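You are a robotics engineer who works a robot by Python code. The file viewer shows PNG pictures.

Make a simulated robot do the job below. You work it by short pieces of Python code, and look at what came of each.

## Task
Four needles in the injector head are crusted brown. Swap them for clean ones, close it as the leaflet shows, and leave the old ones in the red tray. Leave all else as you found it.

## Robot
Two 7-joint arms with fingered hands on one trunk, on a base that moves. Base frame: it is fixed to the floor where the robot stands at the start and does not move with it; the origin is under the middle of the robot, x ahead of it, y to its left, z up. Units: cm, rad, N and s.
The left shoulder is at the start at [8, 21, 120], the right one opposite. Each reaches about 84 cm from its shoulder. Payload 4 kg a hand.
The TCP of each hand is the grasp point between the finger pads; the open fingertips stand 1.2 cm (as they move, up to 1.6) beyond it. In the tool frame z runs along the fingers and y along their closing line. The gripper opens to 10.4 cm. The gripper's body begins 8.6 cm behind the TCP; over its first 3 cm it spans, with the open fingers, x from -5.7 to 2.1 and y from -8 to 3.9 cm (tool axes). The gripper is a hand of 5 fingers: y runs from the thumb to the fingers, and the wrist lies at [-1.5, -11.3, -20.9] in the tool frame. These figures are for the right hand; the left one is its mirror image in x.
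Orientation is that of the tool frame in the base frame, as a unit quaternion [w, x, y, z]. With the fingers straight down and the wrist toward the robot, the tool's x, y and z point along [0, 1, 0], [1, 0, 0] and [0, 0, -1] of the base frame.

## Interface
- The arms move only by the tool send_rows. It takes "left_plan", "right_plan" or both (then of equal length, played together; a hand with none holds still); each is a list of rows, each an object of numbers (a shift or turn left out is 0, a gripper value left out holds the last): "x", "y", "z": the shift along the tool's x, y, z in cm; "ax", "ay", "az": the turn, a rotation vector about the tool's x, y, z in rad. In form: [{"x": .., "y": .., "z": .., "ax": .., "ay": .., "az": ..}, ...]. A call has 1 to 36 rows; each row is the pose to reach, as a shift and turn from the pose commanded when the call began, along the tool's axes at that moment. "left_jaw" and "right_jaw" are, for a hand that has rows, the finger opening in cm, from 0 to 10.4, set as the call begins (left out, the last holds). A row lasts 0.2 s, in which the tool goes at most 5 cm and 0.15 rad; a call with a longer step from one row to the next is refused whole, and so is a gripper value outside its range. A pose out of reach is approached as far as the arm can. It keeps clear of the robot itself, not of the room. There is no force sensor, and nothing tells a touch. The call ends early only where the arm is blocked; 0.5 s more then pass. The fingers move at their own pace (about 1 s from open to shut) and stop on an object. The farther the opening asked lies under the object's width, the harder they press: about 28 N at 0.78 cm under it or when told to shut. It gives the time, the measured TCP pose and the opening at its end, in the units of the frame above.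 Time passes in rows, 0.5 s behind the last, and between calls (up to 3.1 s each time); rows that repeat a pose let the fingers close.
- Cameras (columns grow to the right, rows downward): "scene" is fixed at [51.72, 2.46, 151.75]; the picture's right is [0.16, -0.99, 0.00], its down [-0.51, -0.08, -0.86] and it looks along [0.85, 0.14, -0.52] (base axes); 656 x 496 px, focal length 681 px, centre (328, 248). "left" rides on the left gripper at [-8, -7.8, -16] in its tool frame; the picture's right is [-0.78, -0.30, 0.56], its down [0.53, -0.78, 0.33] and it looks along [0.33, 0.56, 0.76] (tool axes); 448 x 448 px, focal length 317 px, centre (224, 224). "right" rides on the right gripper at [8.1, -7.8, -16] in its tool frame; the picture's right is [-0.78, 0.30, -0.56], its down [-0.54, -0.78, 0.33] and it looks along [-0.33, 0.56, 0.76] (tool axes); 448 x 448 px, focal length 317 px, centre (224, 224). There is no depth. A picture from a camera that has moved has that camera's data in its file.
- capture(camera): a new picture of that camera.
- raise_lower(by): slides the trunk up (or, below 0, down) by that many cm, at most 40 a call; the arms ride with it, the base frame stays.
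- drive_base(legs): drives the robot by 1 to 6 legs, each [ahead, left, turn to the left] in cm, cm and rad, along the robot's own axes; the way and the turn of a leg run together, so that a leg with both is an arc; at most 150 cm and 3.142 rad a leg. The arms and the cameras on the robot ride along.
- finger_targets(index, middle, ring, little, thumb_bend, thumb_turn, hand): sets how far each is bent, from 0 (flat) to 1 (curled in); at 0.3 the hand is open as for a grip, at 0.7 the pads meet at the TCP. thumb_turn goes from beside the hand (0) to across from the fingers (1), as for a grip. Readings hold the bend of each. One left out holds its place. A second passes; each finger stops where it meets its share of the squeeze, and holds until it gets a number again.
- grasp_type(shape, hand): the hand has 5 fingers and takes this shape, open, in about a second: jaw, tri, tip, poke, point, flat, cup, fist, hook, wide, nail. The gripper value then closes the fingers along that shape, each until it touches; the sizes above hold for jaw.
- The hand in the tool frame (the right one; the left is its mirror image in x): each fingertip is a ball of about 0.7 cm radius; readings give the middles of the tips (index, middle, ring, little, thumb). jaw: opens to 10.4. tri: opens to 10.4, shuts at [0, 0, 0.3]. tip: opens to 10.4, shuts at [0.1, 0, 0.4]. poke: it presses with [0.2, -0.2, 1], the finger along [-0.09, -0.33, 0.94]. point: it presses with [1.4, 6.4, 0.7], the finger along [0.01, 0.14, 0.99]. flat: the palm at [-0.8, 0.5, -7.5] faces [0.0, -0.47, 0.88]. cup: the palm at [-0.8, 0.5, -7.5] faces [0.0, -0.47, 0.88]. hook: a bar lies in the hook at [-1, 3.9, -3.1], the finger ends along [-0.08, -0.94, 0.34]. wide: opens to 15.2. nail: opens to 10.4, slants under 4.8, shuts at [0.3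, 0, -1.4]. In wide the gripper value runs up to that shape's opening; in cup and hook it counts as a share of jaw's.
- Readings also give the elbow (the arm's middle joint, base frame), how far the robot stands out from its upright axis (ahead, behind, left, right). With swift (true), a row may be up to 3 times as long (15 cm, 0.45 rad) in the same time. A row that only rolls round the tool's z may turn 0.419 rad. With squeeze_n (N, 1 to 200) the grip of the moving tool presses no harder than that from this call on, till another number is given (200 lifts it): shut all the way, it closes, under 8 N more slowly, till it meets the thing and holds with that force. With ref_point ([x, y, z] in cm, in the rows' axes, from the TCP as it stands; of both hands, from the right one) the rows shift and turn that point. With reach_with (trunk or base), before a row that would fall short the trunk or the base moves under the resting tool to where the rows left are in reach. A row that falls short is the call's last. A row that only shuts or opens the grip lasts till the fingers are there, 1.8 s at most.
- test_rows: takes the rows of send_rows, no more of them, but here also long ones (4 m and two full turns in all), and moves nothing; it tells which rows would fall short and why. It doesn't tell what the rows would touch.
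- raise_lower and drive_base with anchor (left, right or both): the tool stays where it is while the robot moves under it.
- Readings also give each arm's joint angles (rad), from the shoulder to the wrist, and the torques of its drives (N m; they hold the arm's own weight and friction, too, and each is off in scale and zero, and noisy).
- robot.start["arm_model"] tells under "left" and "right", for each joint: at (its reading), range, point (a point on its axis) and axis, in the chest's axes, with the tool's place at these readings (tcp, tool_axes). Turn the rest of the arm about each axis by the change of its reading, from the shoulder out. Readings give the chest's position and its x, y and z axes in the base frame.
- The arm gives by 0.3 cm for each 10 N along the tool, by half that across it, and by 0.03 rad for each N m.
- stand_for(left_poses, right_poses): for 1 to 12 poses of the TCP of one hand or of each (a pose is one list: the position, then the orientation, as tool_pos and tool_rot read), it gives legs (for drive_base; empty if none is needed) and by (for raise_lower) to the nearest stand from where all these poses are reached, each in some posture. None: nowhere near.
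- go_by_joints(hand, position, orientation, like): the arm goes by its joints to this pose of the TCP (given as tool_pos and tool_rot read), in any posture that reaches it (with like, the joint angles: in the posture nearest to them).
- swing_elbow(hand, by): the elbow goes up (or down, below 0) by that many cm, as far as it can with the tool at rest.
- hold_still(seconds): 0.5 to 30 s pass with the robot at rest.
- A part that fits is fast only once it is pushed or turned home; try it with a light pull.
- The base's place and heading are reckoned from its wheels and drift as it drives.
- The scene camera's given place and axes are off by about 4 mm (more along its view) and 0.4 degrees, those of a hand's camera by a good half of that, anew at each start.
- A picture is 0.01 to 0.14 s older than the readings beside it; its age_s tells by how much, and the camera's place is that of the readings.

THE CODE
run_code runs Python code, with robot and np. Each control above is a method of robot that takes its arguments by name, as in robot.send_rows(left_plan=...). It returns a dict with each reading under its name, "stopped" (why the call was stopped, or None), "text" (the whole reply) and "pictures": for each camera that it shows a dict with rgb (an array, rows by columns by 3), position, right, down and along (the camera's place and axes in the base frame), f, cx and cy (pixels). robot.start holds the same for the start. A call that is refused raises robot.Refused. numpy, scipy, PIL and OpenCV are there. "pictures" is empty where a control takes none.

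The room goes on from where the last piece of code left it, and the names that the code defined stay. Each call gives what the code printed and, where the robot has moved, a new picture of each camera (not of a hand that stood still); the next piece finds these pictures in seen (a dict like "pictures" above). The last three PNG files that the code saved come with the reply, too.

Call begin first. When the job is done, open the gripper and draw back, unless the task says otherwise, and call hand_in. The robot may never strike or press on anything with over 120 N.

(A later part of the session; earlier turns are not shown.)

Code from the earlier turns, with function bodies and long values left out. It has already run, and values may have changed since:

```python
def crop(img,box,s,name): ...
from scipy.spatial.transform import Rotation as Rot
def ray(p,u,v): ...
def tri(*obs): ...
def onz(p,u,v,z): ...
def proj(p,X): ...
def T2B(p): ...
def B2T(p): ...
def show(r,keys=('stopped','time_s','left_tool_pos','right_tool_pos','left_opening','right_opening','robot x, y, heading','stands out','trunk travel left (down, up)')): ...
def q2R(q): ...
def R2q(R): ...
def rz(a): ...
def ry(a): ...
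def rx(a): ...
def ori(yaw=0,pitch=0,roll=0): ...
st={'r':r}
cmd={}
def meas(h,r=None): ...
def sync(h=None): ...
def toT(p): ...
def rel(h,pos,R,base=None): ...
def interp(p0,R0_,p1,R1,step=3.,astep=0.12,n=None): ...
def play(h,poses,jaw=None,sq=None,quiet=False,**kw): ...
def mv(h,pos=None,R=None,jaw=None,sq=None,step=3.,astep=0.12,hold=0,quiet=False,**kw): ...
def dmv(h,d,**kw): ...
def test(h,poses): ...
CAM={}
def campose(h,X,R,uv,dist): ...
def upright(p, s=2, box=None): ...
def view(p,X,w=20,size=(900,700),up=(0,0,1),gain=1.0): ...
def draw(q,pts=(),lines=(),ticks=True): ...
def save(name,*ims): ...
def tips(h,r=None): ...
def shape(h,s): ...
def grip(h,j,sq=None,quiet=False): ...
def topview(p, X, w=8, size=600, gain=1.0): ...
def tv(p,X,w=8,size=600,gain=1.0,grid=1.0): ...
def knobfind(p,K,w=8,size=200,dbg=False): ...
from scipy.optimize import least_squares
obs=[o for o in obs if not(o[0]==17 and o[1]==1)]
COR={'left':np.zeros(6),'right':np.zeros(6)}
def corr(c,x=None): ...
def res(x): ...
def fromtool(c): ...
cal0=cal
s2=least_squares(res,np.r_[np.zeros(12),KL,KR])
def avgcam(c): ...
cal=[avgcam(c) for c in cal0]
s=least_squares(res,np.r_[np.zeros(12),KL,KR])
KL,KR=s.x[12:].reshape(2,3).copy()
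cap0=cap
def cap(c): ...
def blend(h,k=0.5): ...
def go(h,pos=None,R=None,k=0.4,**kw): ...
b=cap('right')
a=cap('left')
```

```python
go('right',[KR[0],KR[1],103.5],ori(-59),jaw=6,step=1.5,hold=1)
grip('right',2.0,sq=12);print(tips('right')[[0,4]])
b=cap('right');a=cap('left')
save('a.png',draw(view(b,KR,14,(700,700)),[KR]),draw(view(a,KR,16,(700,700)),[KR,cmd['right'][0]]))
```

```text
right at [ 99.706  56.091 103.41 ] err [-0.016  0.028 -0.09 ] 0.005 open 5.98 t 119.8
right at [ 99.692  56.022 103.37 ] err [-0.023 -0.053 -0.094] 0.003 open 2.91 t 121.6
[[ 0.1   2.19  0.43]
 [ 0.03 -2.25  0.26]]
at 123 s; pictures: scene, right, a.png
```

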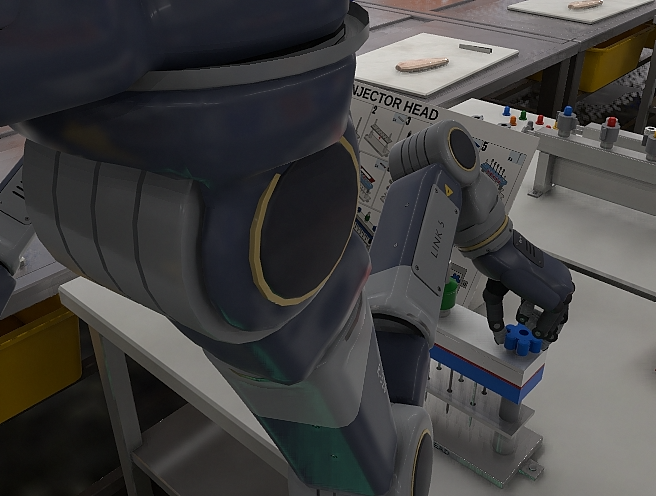

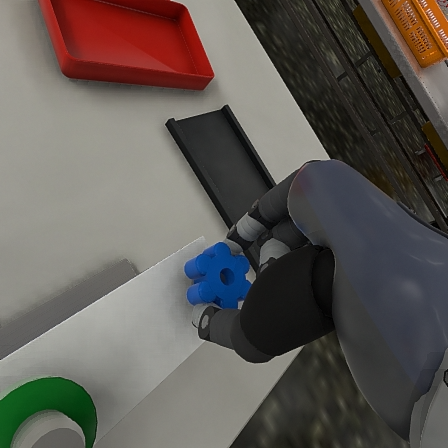

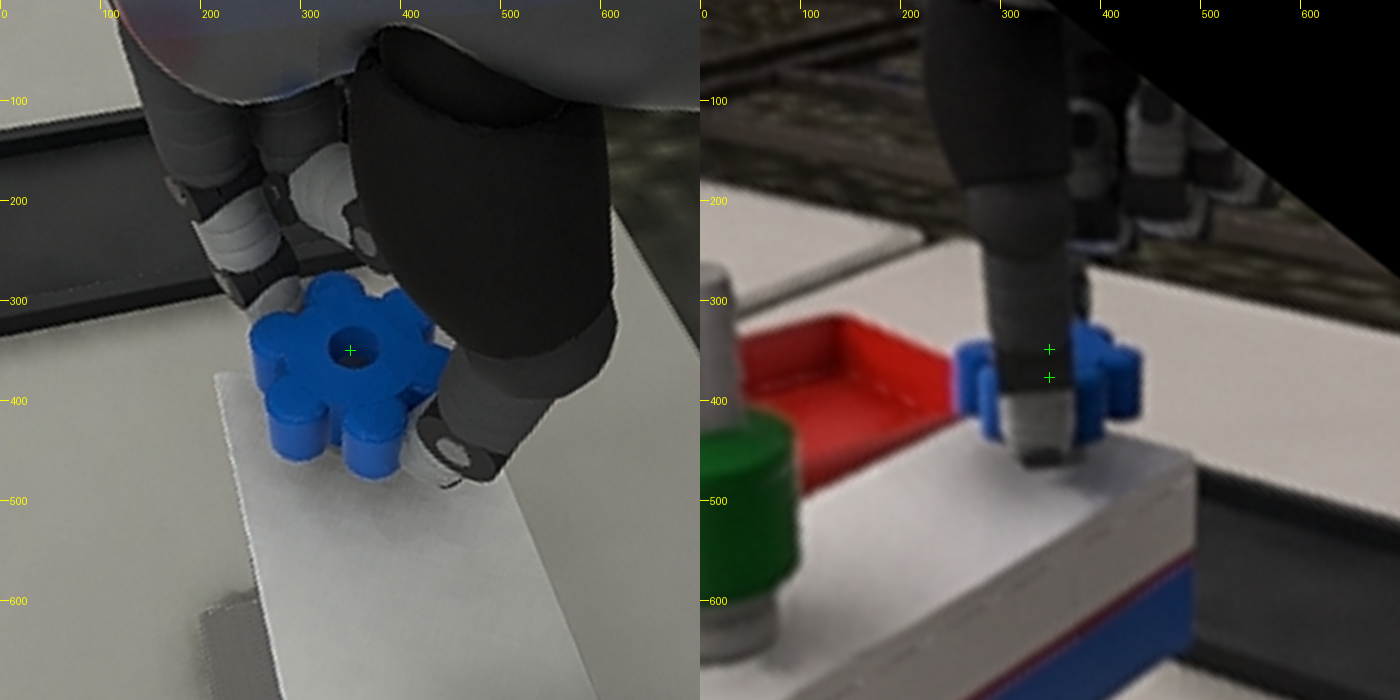

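```python
def turn(h,y0,y1,pos,dz=0,dstep=7,hold=1,**kw):
    n=int(np.ceil(abs(y1-y0)/dstep));ps=[(np.array(pos,float)+[0,0,dz*k/n],ori(y0+(y1-y0)*k/n)) for k in range(1,n+1)]
    return play(h,ps+[ps[-1]]*hold,**kw)
def yawof(h):
    R=meas(h)[1];return np.degrees(np.arctan2(R[1,1],R[0,1]))
def lobes(p,K):
    im=topview(p,K,8,200).astype(float);return im
grip('right',0,sq=25)
turn('right',-59,-19,cmd['right'][0],dz=0.05,dstep=4);print(yawof('right'),tips('right')[[0,4]],st['r']['right_joint torques'])
b=cap('right');a=cap('left')
save('a.png',tv(b,KR,8,700),draw(view(a,KR,16,(700,700)),[KR]))
```

```text
right at [ 99.753  56.075 103.37 ] err [ 0.038  0.001 -0.094] 0.002 open 2.53 t 125.6
right at [ 99.731  56.072 103.4  ] err [ 0.015 -0.002 -0.114] 0.004 open 2.39 t 128.4
-18.77035138853026 [[-0.02  1.92  0.42]
 [ 0.01 -2.13  0.28]] [0.21, 6.43, -0.47, 3.71, -0.19, 0.47, -0.01]
at 130 s; pictures: scene, right, a.png
```

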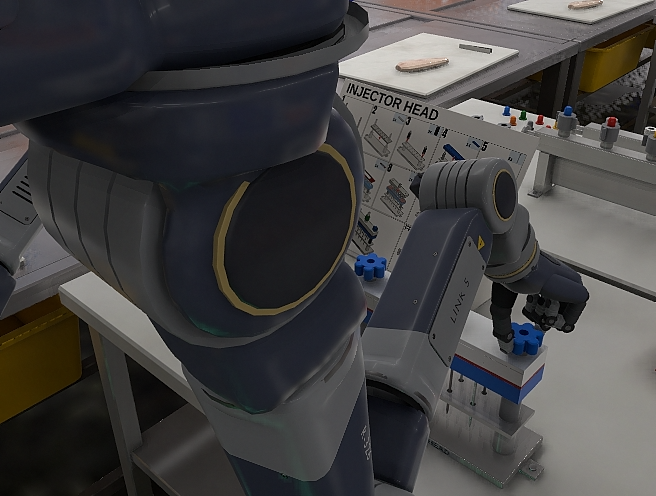

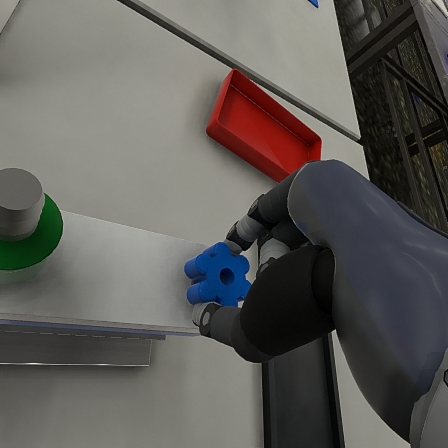

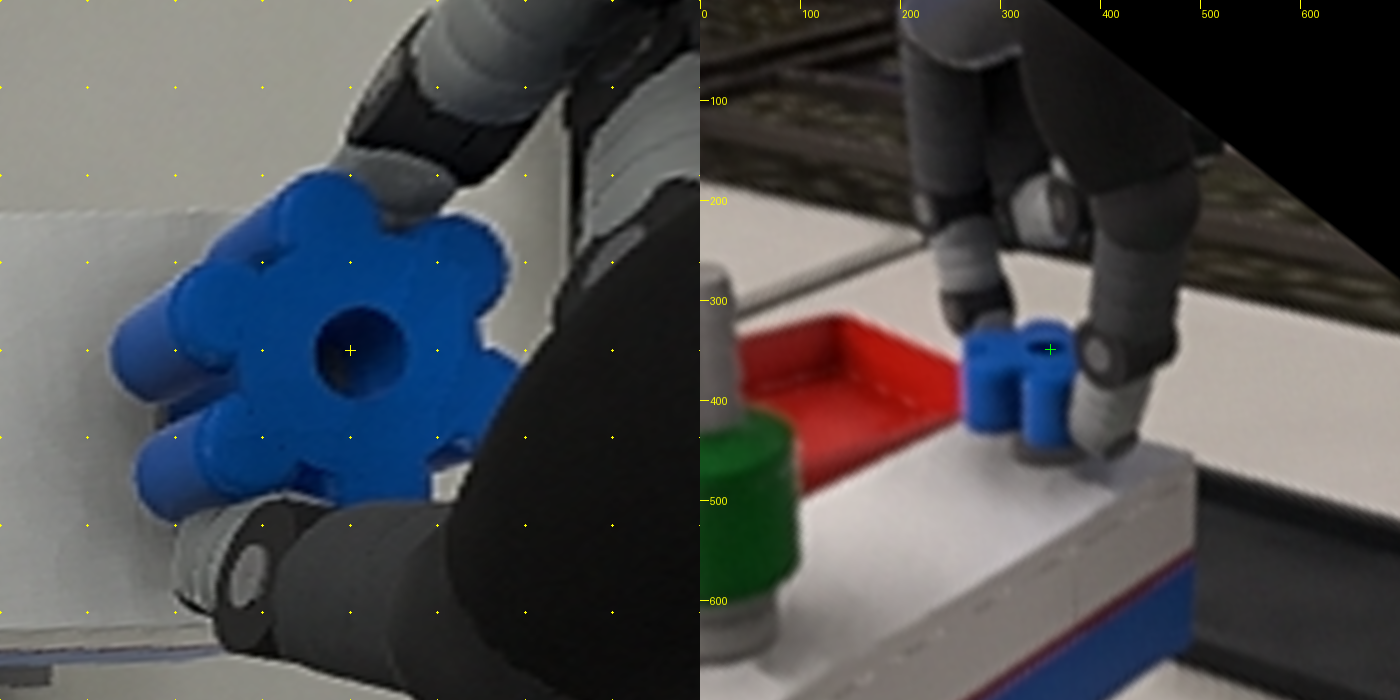

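```python
turn('right',-19,121,cmd['right'][0],dz=0.2,sq=15);print(yawof('right'),tips('right')[[0,4]],st['r']['right_joint angles'],B2T(st['r']['right_elbow']))
b=cap('right');a=cap('left')
dmv('right',[0,0,0.4],hold=1)
b_=cap('right');a_=cap('left')
save('a.png',draw(view(a,KR,12,(600,600)),[KR]),draw(view(a_,KR,12,(600,600)),[KR]))
save('b.png',tv(b,KR,8,600),tv(b_,KR,8,600))
```

```text
right at [ 99.722  56.102 103.68 ] err [ 0.007  0.028 -0.034] 0.006 open 2.62 t 135.9
121.05452614014246 [[-0.02  1.92  0.42]
 [-0.03 -2.26  0.3 ]] [0.272, 0.911, -0.464, 0.806, 0.974, -1.92, -1.901] [ 77.009  44.226 119.92 ]
right at [ 99.689  56.08  103.73 ] err [-0.026  0.006 -0.384] 0.006 open 2.61 t 137.7
at 139 s; pictures: scene, right, a.png, b.png
```

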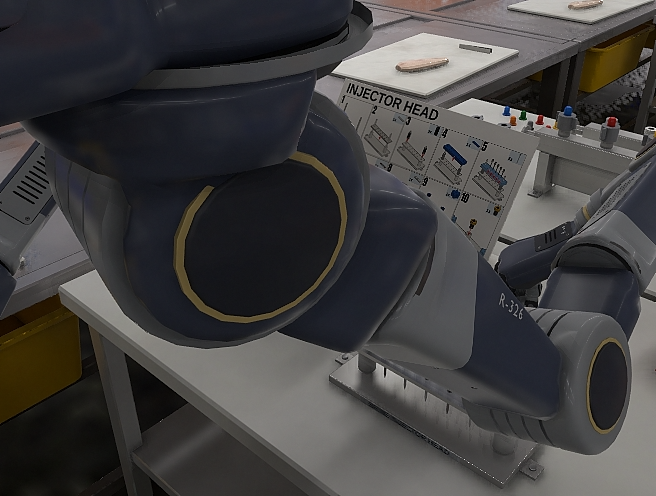

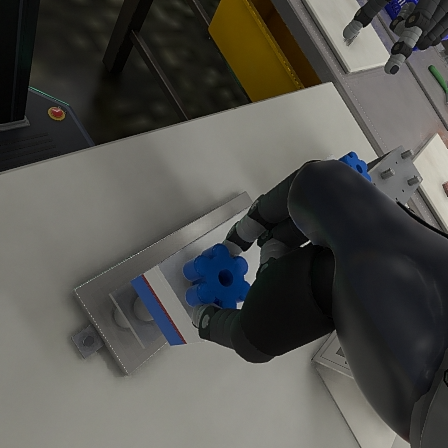

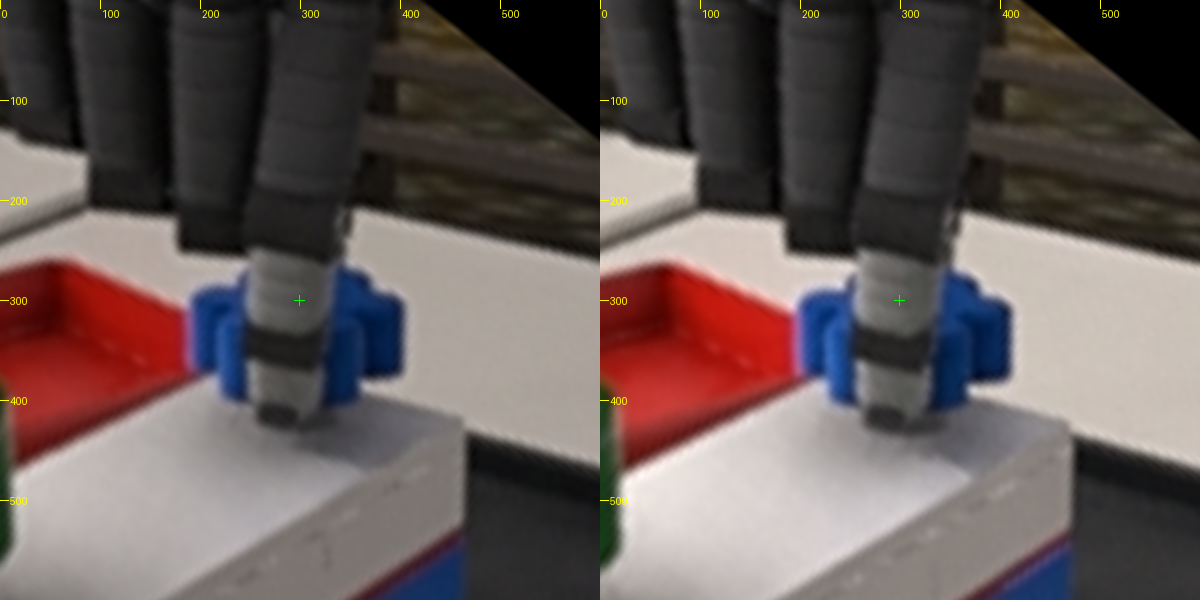

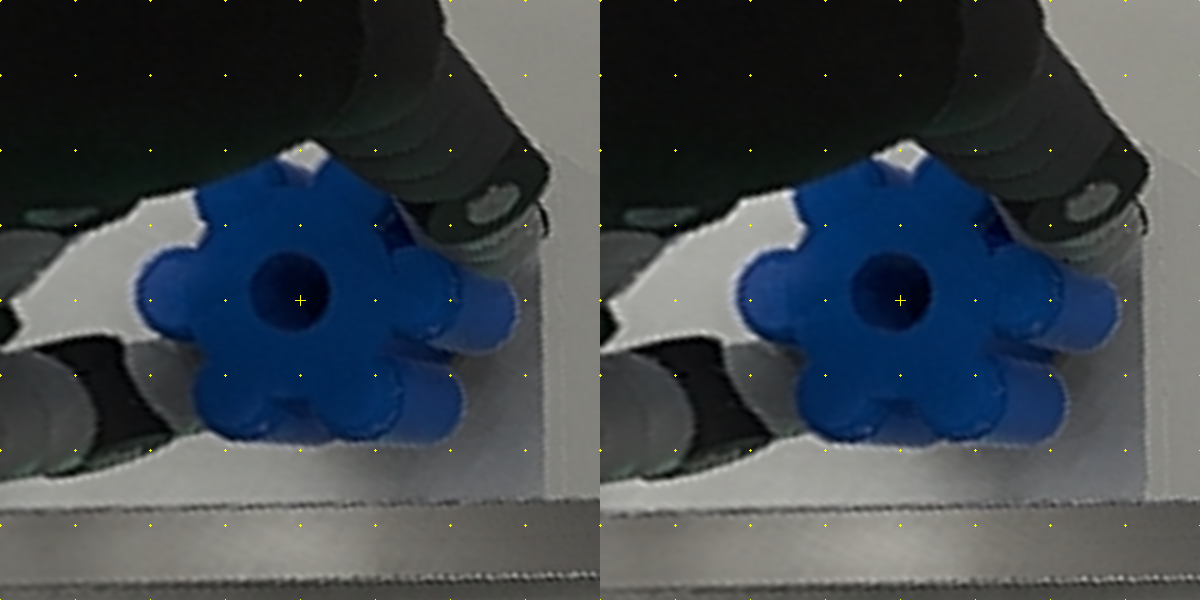

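```python
def stroke(h,y0,y1,dz,sq=15,pull=0.4):
    # hand is open, at the knob, at any yaw
    p=cmd[h][0].copy();yc=np.degrees(np.arctan2(cmd[h][1][1,1],cmd[h][1][0,1]))
    if abs(yc-y0)>0.5: turn(h,yc,y0,p,dstep=8,quiet=True)
    print(' start err',meas(h)[0]-p,round(yawof(h)-y0,1))
    grip(h,0,sq=sq,quiet=True);o=st['r'][h+'_opening']
    turn(h,y0,y1,p,dz=dz,quiet=True);e=meas(h)[0]-cmd[h][0];ey=yawof(h)-y1
    if pull:
        dmv(h,[0,0,pull],hold=1,quiet=True)
    e2=meas(h)[0]-cmd[h][0]
    print(' open',o,st['r'][h+'_opening'],'after turn',e,round(ey,1),'after pull',e2,'z',cmd[h][0][2])
    return e2[2]
dmv('right',[0,0,-0.4],quiet=True);grip('right',6,quiet=True)
tot=180
for i in range(2):
    e=stroke('right',-59,121,0.22);tot+=180
    if e>-0.2: print('free?',tot);break
    dmv('right',[0,0,-0.4],quiet=True);grip('right',6,quiet=True)
b=cap('right');a=cap('left')
save('a.png',tv(b,KR+[0,0,.6],8,600),draw(view(a,KR,12,(600,600)),[KR]))
```

```text
start err [0.178 0.168 0.046] -0.1
 open 3.2 2.92 after turn [ 0.076  0.015 -0.084] -0.3 after pull [ 0.027 -0.055 -0.514] z 104.334
 start err [0.095 0.184 0.026] -0.1
 open 3.12 2.75 after turn [-0.023 -0.016 -0.144] -0.2 after pull [ 0.088 -0.002 -0.414] z 104.554
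at 181 s; pictures: scene, right, a.png
```

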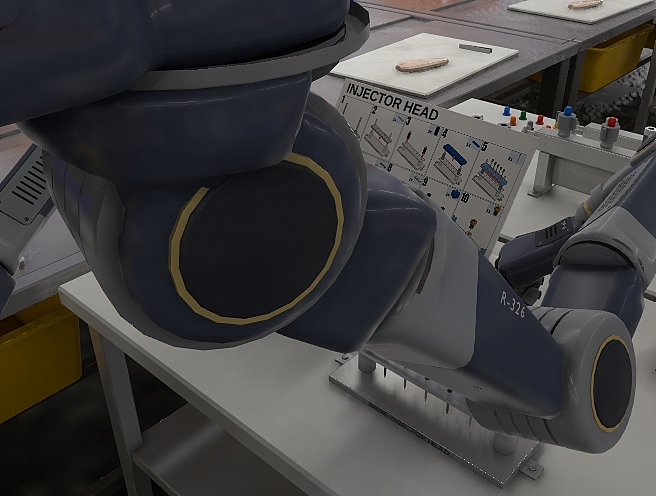

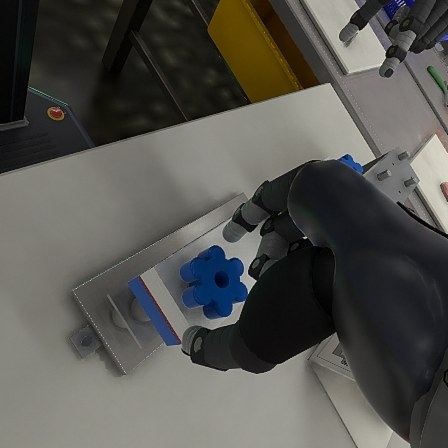

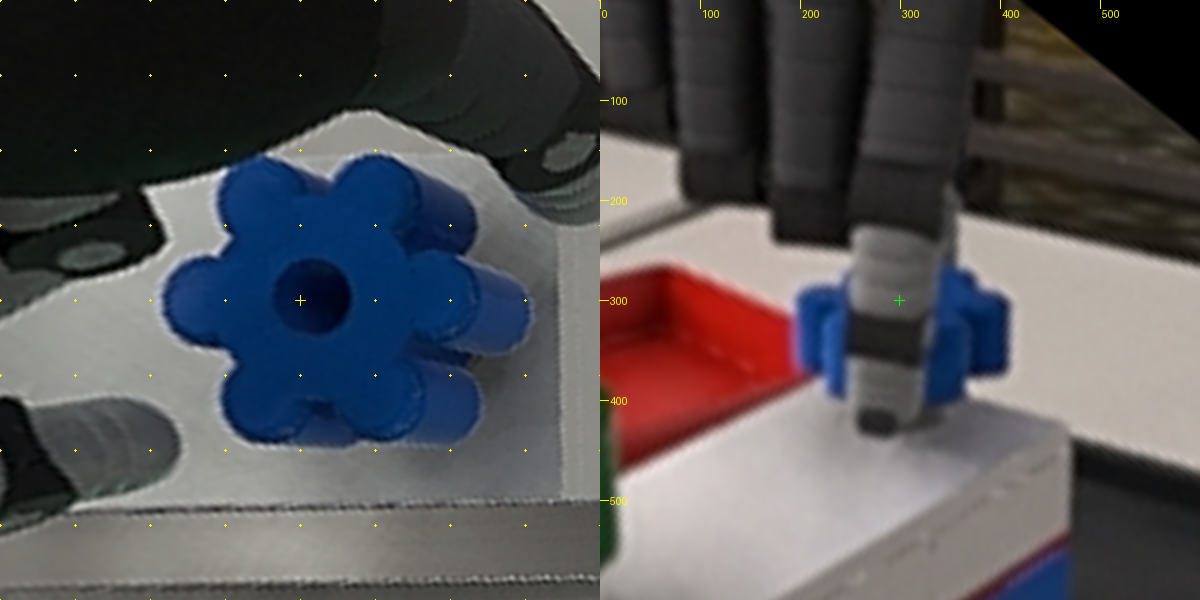

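```python
mv('right',[KR[0],KR[1],103.85],quiet=True)
free=False
for i in range(3):
    e=stroke('right',-59,121,0.1);tot+=180
    if e>-0.2: print('free?',tot);free=True;break
    dmv('right',[0,0,-0.4],quiet=True);grip('right',6,quiet=True)
b=cap('right');a=cap('left')
save('a.png',tv(b,KR+[0,0,.6],8,600),draw(view(a,KR,12,(600,600)),[KR]));print(tot)
```

```text
start err [ 0.123  0.037 -0.08 ] 0.1
 open 2.92 2.79 after turn [ 0.152  0.226 -0.07 ] 0.1 after pull [ 0.158  0.218 -0.43 ] z 104.35
 start err [0.031 0.084 0.11 ] -0.1
 open 3.32 3.03 after turn [-0.027 -0.027 -0.08 ] 0.1 after pull [-0.022  0.072 -0.38 ] z 104.44999999999999
 start err [0.034 0.026 0.1  ] -0.1
 open 3.16 2.81 after turn [ 0.053  0.015 -0.16 ] 0.1 after pull [ 0.039  0.017 -0.52 ] z 104.54999999999998
1080
at 238 s; pictures: scene, a.png
```

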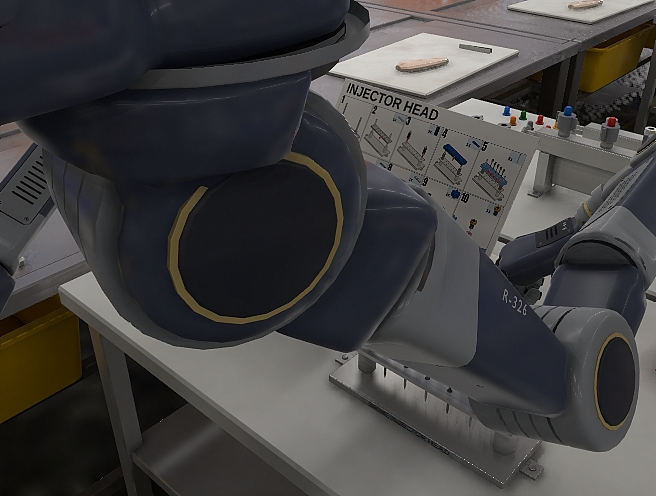

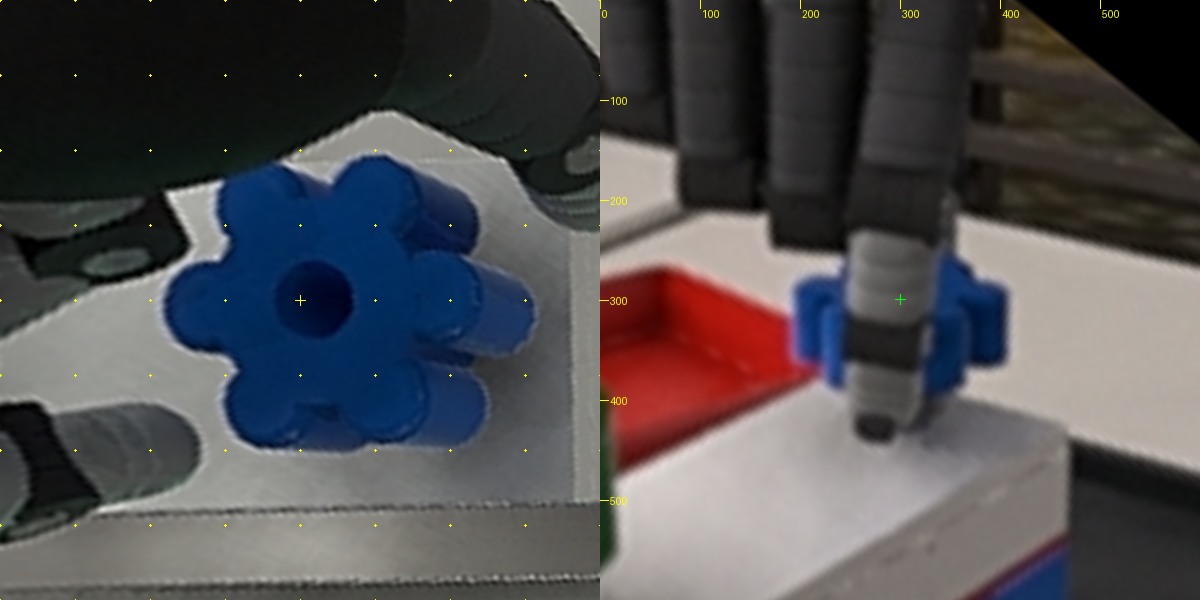

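```python
mv('right',[KR[0],KR[1],103.55+0.15*tot/360],quiet=True)
for i in range(4):
    e=stroke('right',-59,121,0.075);tot+=180
    if e>-0.2: print('free?',tot);free=True;break
    dmv('right',[0,0,-0.4],quiet=True);grip('right',6,quiet=True)
b=cap('right');a=cap('left')
save('a.png',tv(b,KR+[0,0,.6],8,600),draw(view(a,KR,12,(600,600)),[KR]));print(tot)
```

```text
start err [-0.047  0.128 -0.03 ] -0.1
 open 2.97 3.01 after turn [ 0.094  0.115 -0.095] 0.2 after pull [ 0.02   0.028 -0.335] z 104.47500000000001
 start err [ 0.     0.111 -0.025] 0.2
 open 2.76 2.72 after turn [ 0.029 -0.038 -0.02 ] 0.2 after pull [ 0.076 -0.055 -0.41 ] z 104.55000000000001
 start err [-0.063  0.044  0.06 ] 0.1
 open 2.91 2.78 after turn [-0.155  0.127 -0.095] 0.2 after pull [-0.119  0.091 -0.165] z 104.62500000000001
free? 1620
1620
at 293 s; pictures: scene, right, a.png
```

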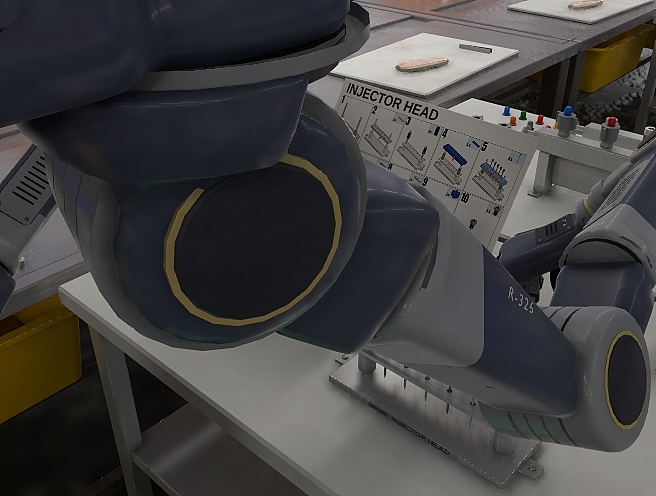

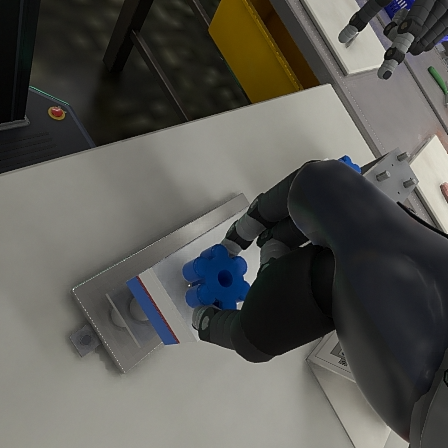

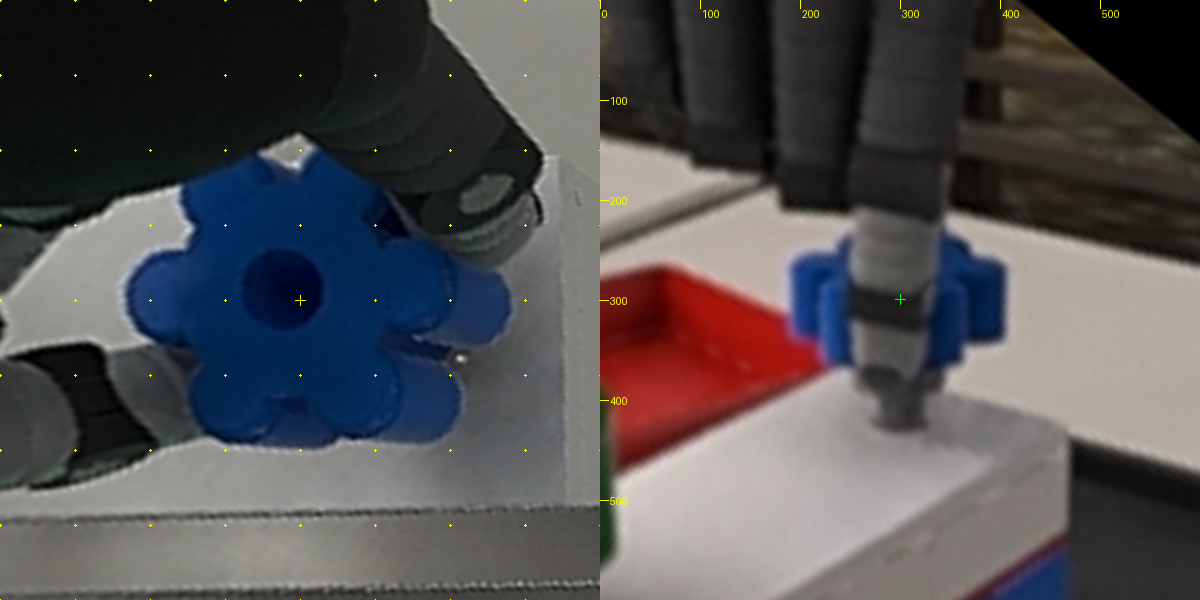

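```python
dmv('right',[0,0,0.5],hold=1)
e=meas('right')[0]-cmd['right'][0]
if e[2]>-0.3:
    dmv('right',[0,0,4],step=1)
    turn('right',121,1,cmd['right'][0])
b=cap('right');a=cap('left')
save('a.png',draw(view(b,KR+[0,0,-2],14,(700,700)),[KR]),draw(view(a,KR+[0,0,1],14,(700,700)),[KR]))
calc=[corr(c) for c in cal]
MC=np.array([102,31,85.])
save('b.png',tv(calc[5],MC,44,700,grid=5),tv(calc[6],MC,44,700,grid=5))
```

```text
right at [ 99.589  56.049 104.83 ] err [-0.132 -0.014 -0.295] 0.001 open 2.81 t 295.0
right at [ 99.714  56.061 108.95 ] err [-0.008 -0.002 -0.175] 0.001 open 2.87 t 296.6
right at [ 99.98  56.06 109.16] err [ 0.259 -0.004  0.035] 0.005 open 2.75 t 300.9
at 302 s; pictures: scene, right, a.png, b.png
```

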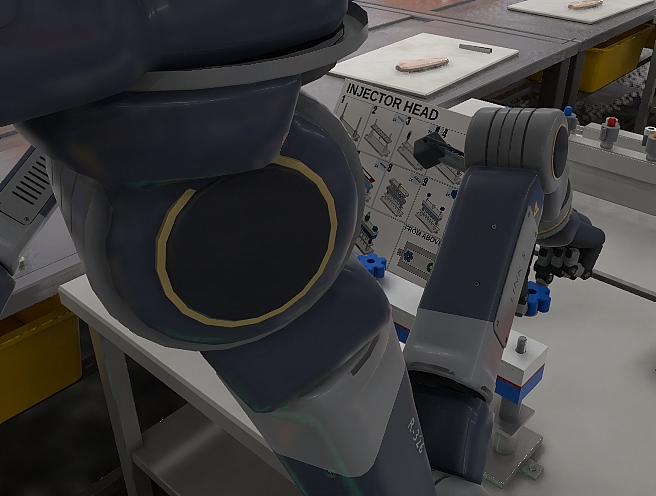

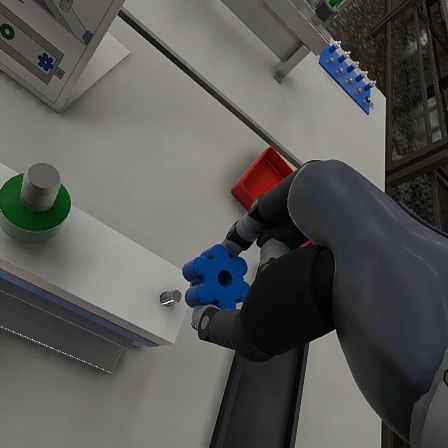

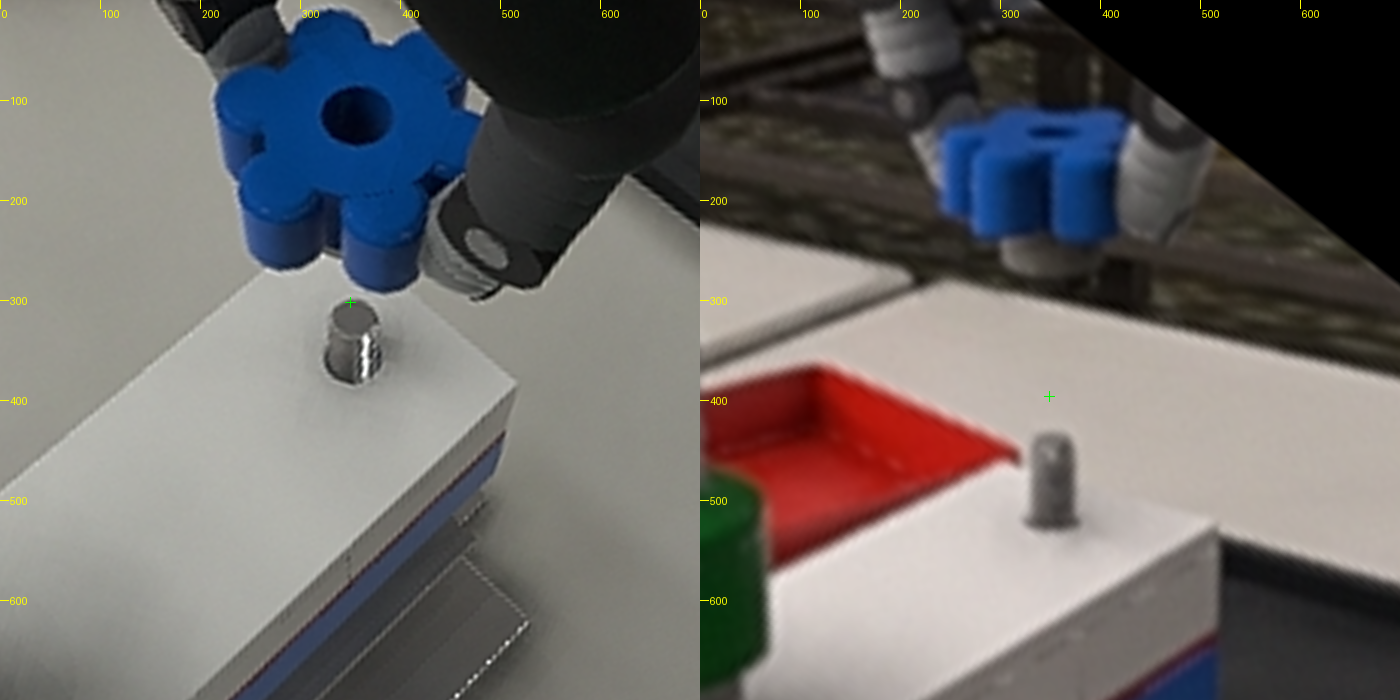

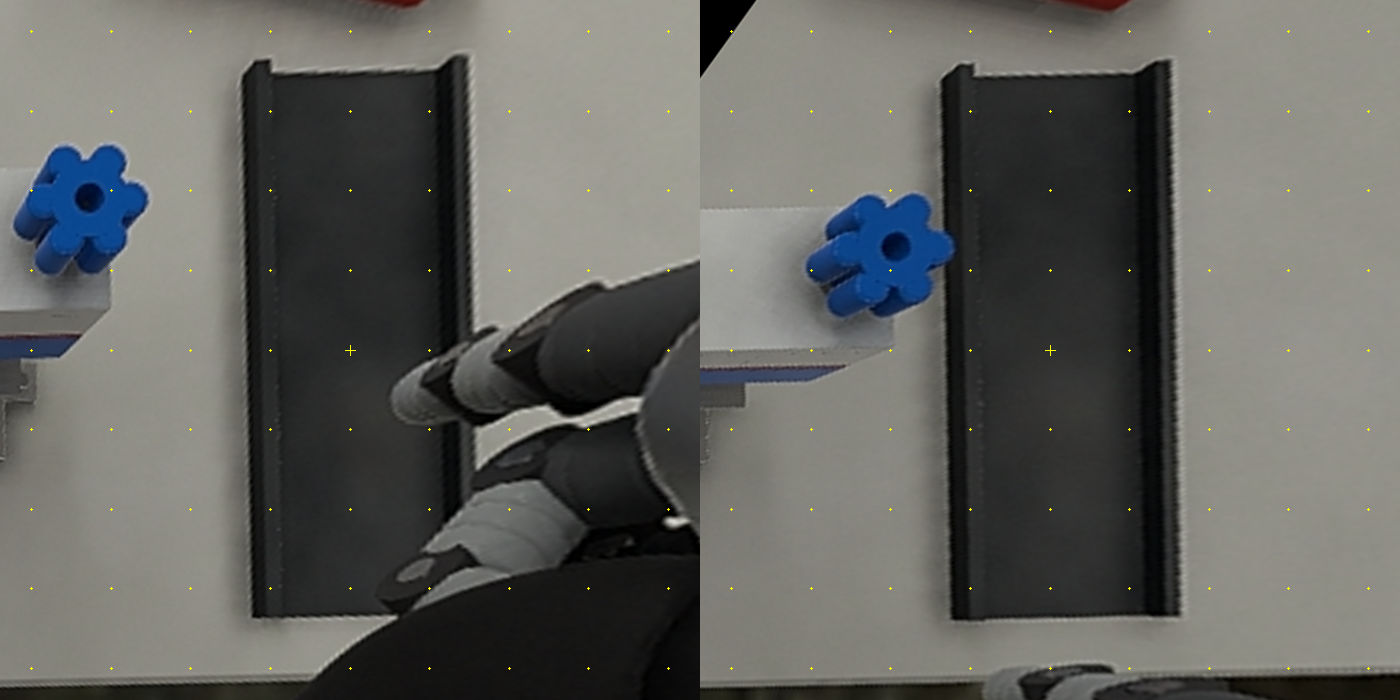

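```python
blend('right',0.3)
go('right',[97,40,109],ori(1));go('right',[94,31,93],ori(1))
b=cap('right')
save('a.png',tv(b,[116,31,85],20,600,grid=2),tv(calc[6],[116,31,85],20,600,grid=2))
print(b['position'],calc[6]['position'],B2T(st['r']['right_elbow']))
```

```text
right at [ 96.867  40.176 108.87 ] err [-0.133  0.176 -0.13 ] 0.005 open 2.78 t 306.3
right at [93.946 30.867 93.06 ] err [-0.054 -0.133  0.06 ] 0.003 open 2.78 t 308.4
[ 85.656  38.74  108.996] [ 87.874  76.363 129.515] [ 58.238  46.826 110.25 ]
at 309 s; pictures: scene, right, a.png
```

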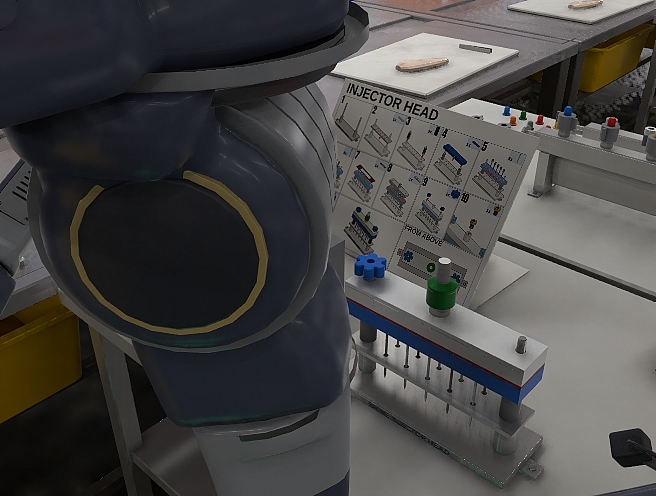

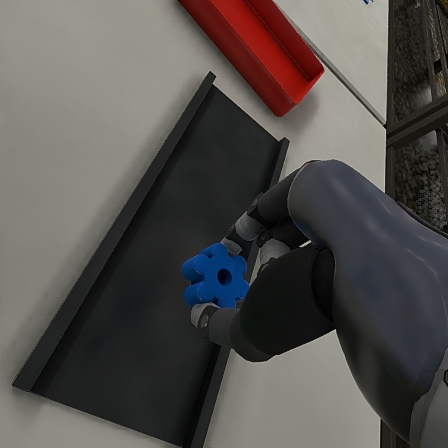

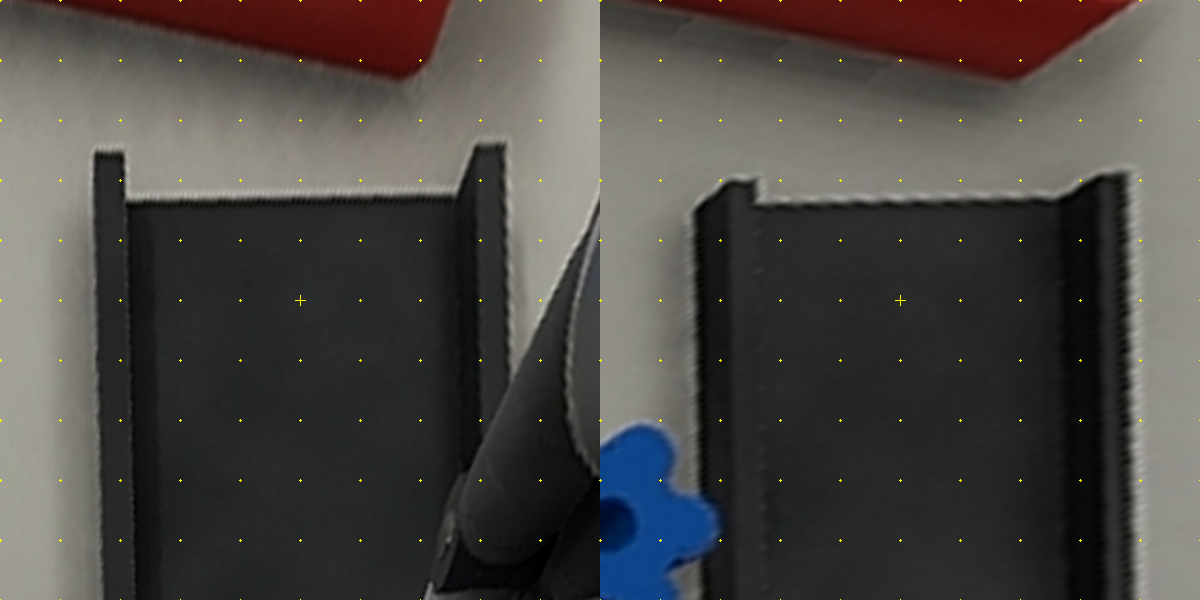

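```python
go('right',[94,31,88.0],ori(1),step=1.5)
for z in (87.5,87.2,87.0): mv('right',[94,31,z],hold=1)
```

```text
right at [94.087 31.035 88.04 ] err [0.087 0.035 0.04 ] 0.004 open 2.77 t 312.4
right at [94.073 30.965 87.52 ] err [ 0.073 -0.035  0.02 ] 0.002 open 2.77 t 313.3
right at [94.06  30.896 87.37 ] err [ 0.06  -0.104  0.17 ] 0.002 open 2.77 t 314.3
right at [94.068 30.865 87.34 ] err [ 0.068 -0.135  0.34 ] 0.002 open 2.76 t 315.4
at 316 s; pictures: scene, right
```

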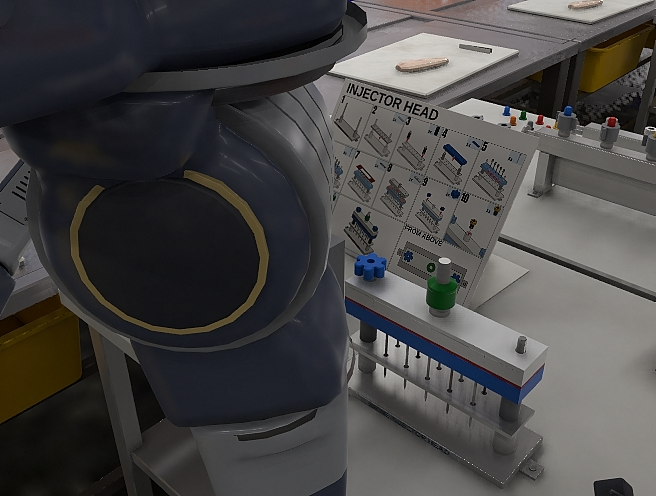

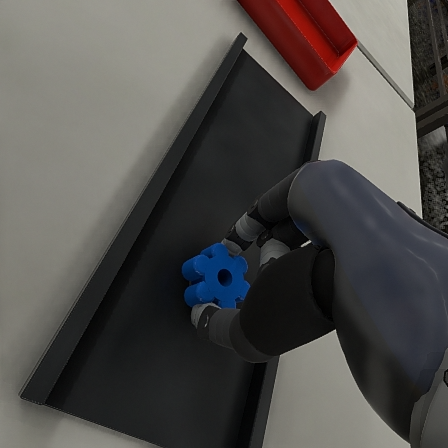

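```python
mv('right',[94,31,87.33],quiet=True);grip('right',6);dmv('right',[0,0,6],step=1.5)
b=cap('right');K1=np.array([94,31,87.95]);print(knobfind(b,K1))
save('a.png',tv(b,K1,8,500))
go('left',[86,104,114],ori(-55,15))
go('right',[94,36,116],ori(0));go('right',[KL[0],KL[1],116],ori(0))
print(test('right',[(KL+[0,0,3],ori(-59))]+[(KL+[0,0,-0.7],ori(y)) for y in range(-59,122,15)]))
print(test('right',[(KL+[0,0,3],ori(-119))]+[(KL+[0,0,-0.7],ori(y)) for y in range(-119,62,15)]))
```

```text
right at [94.046 30.934 87.28 ] err [ 0.046 -0.066 -0.05 ] 0.002 open 6.27 t 320.2
right at [94.101 31.068 93.37 ] err [0.101 0.068 0.04 ] 0.002 open 6.27 t 321.6
(array([93.931, 31.082, 87.95 ]), array([178.213, 294.271]), np.float64(0.5016588317466174))
left at [ 85.894 103.985 113.91 ] err [-0.106 -0.015 -0.09 ] 0.009 open 9.8 t 324.8
right at [ 94.057  36.01  115.88 ] err [ 0.057  0.01  -0.12 ] 0.004 open 6.27 t 327.6
right at [ 99.148  78.268 115.92 ] err [-0.074  0.2   -0.08 ] 0.004 open 6.27 t 331.4
every row is in reach
right fingertips at the last pose, as now bent (base frame): [[126.1, 12.8, 103.2], [126.8, 8.6, 108.3], [128.4, 8.2, 109.1], [129.6, 8.0, 109.8], [125.7, 5.3, 103.3]]
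right hand would fall short: row 1, 2, 3 (row 1: joint 4 at its end (1 is at the shoulder); short by 1.2 cm and 0.262 rad; another posture of the arm reaches the last pose; with reach_with the robot looks for a place from which the rows are in reach)
right fingertips at the last pose, as now bent (base frame): [[129.2, 10.7, 103.3], [126.0, 8.1, 108.3], [126.4, 6.5, 109.1], [126.8, 5.3, 109.8], [122.5, 7.3, 103.3]]
at 332 s; pictures: scene, right, left, a.png
```

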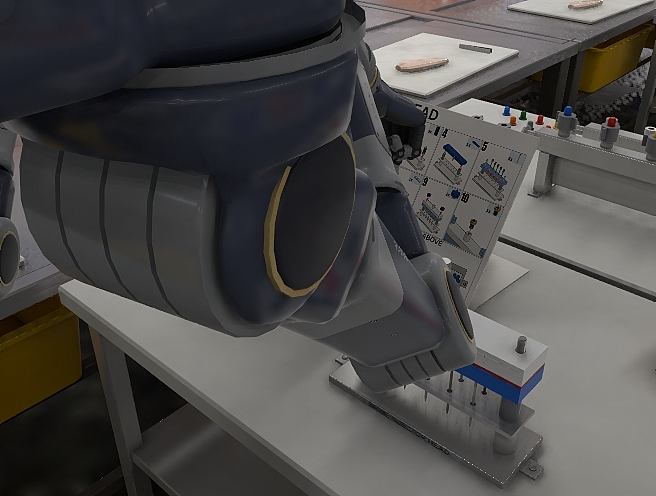

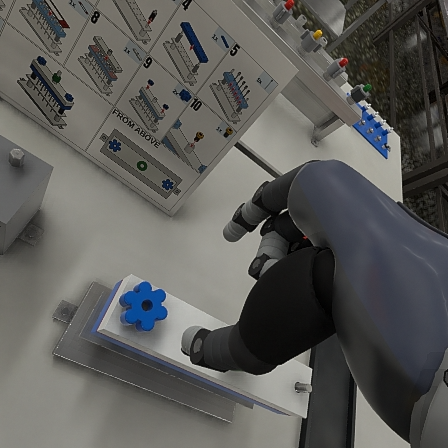

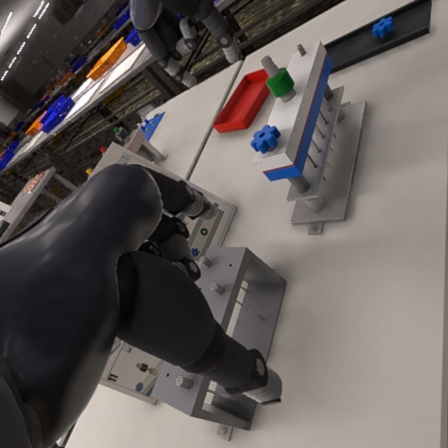

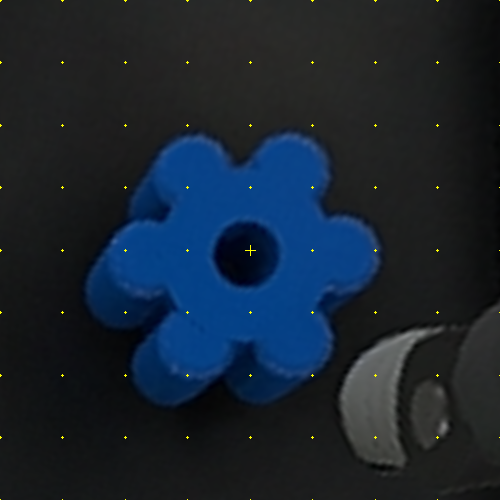

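```python
go('right',KL+[0,0,3],ori(-59),hold=1)
b=cap('right');print(knobfind(b,KL))
go('right',[KL[0],KL[1],103.55],ori(-59),step=1.5,hold=1)
grip('right',0,sq=12);print(tips('right')[[0,4]])
b2=cap('right')
save('a.png',tv(b,KL,8,600),tv(b2,KL,8,600));print(B2T(st['r']['right_elbow']))
if st['r']['right_opening']<3.5:
    grip('right',0,sq=25)
    turn('right',-59,-19,cmd['right'][0],dz=0.02,dstep=4)
    turn('right',-19,61,cmd['right'][0],dz=0.03,sq=15);print(B2T(st['r']['right_elbow']))
```

```text
right at [ 99.357  78.119 107.28 ] err [0.135 0.051 0.096] 0.005 open 6.27 t 336.8
(array([ 99.252,  78.126, 104.184]), array([194.947, 288.067]), np.float64(0.48234274658057685))
right at [ 99.285  78.047 103.68 ] err [ 0.064 -0.021  0.13 ] 0.005 open 6.27 t 339.5
right at [ 99.333  77.994 103.62 ] err [ 0.086 -0.065  0.018] 0.003 open 2.86 t 341.9
[[ 0.01  2.03  0.43]
 [-0.01 -2.47  0.3 ]]
[ 74.785  62.67  120.06 ]
right at [ 99.28   78.019 103.62 ] err [ 0.033 -0.041  0.018] 0.003 open 2.62 t 343.8
right at [ 99.208  77.947 103.71 ] err [-0.039 -0.113  0.088] 0.004 open 2.42 t 346.3
right at [ 99.338  78.058 103.74 ] err [ 0.091 -0.001  0.088] 0.007 open 2.5 t 349.4
[ 72.864  48.63  115.34 ]
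at 350 s; pictures: scene, right, a.png
```

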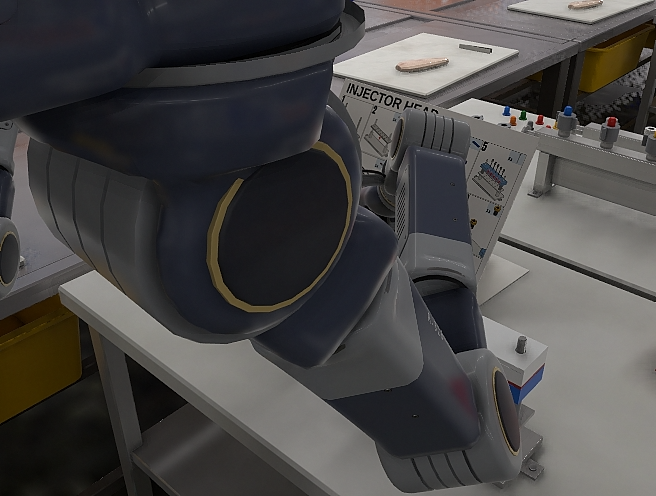

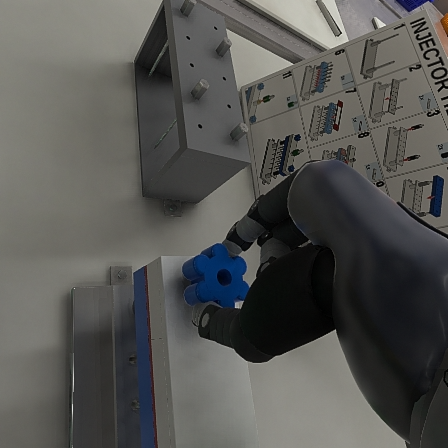

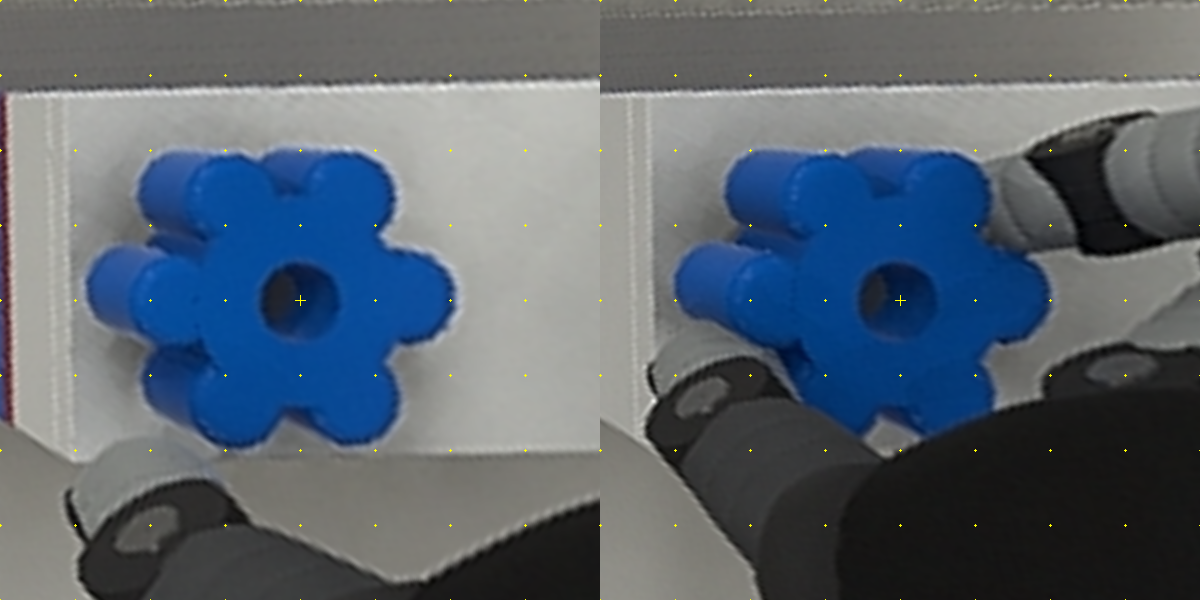

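```python
turn('right',61,121,cmd['right'][0],dz=0.02);print(B2T(st['r']['right_elbow']))
a=cap('left');save('a.png',draw(view(a,[99,70,112],45,(900,800)),[KL]))
grip('right',6,quiet=True);totL=180
```

```text
right at [ 99.28   78.055 103.77 ] err [ 0.033 -0.005  0.098] 0.004 open 2.54 t 353.8
[ 80.818  52.844 123.96 ]
at 357 s; pictures: scene, right, a.png
```

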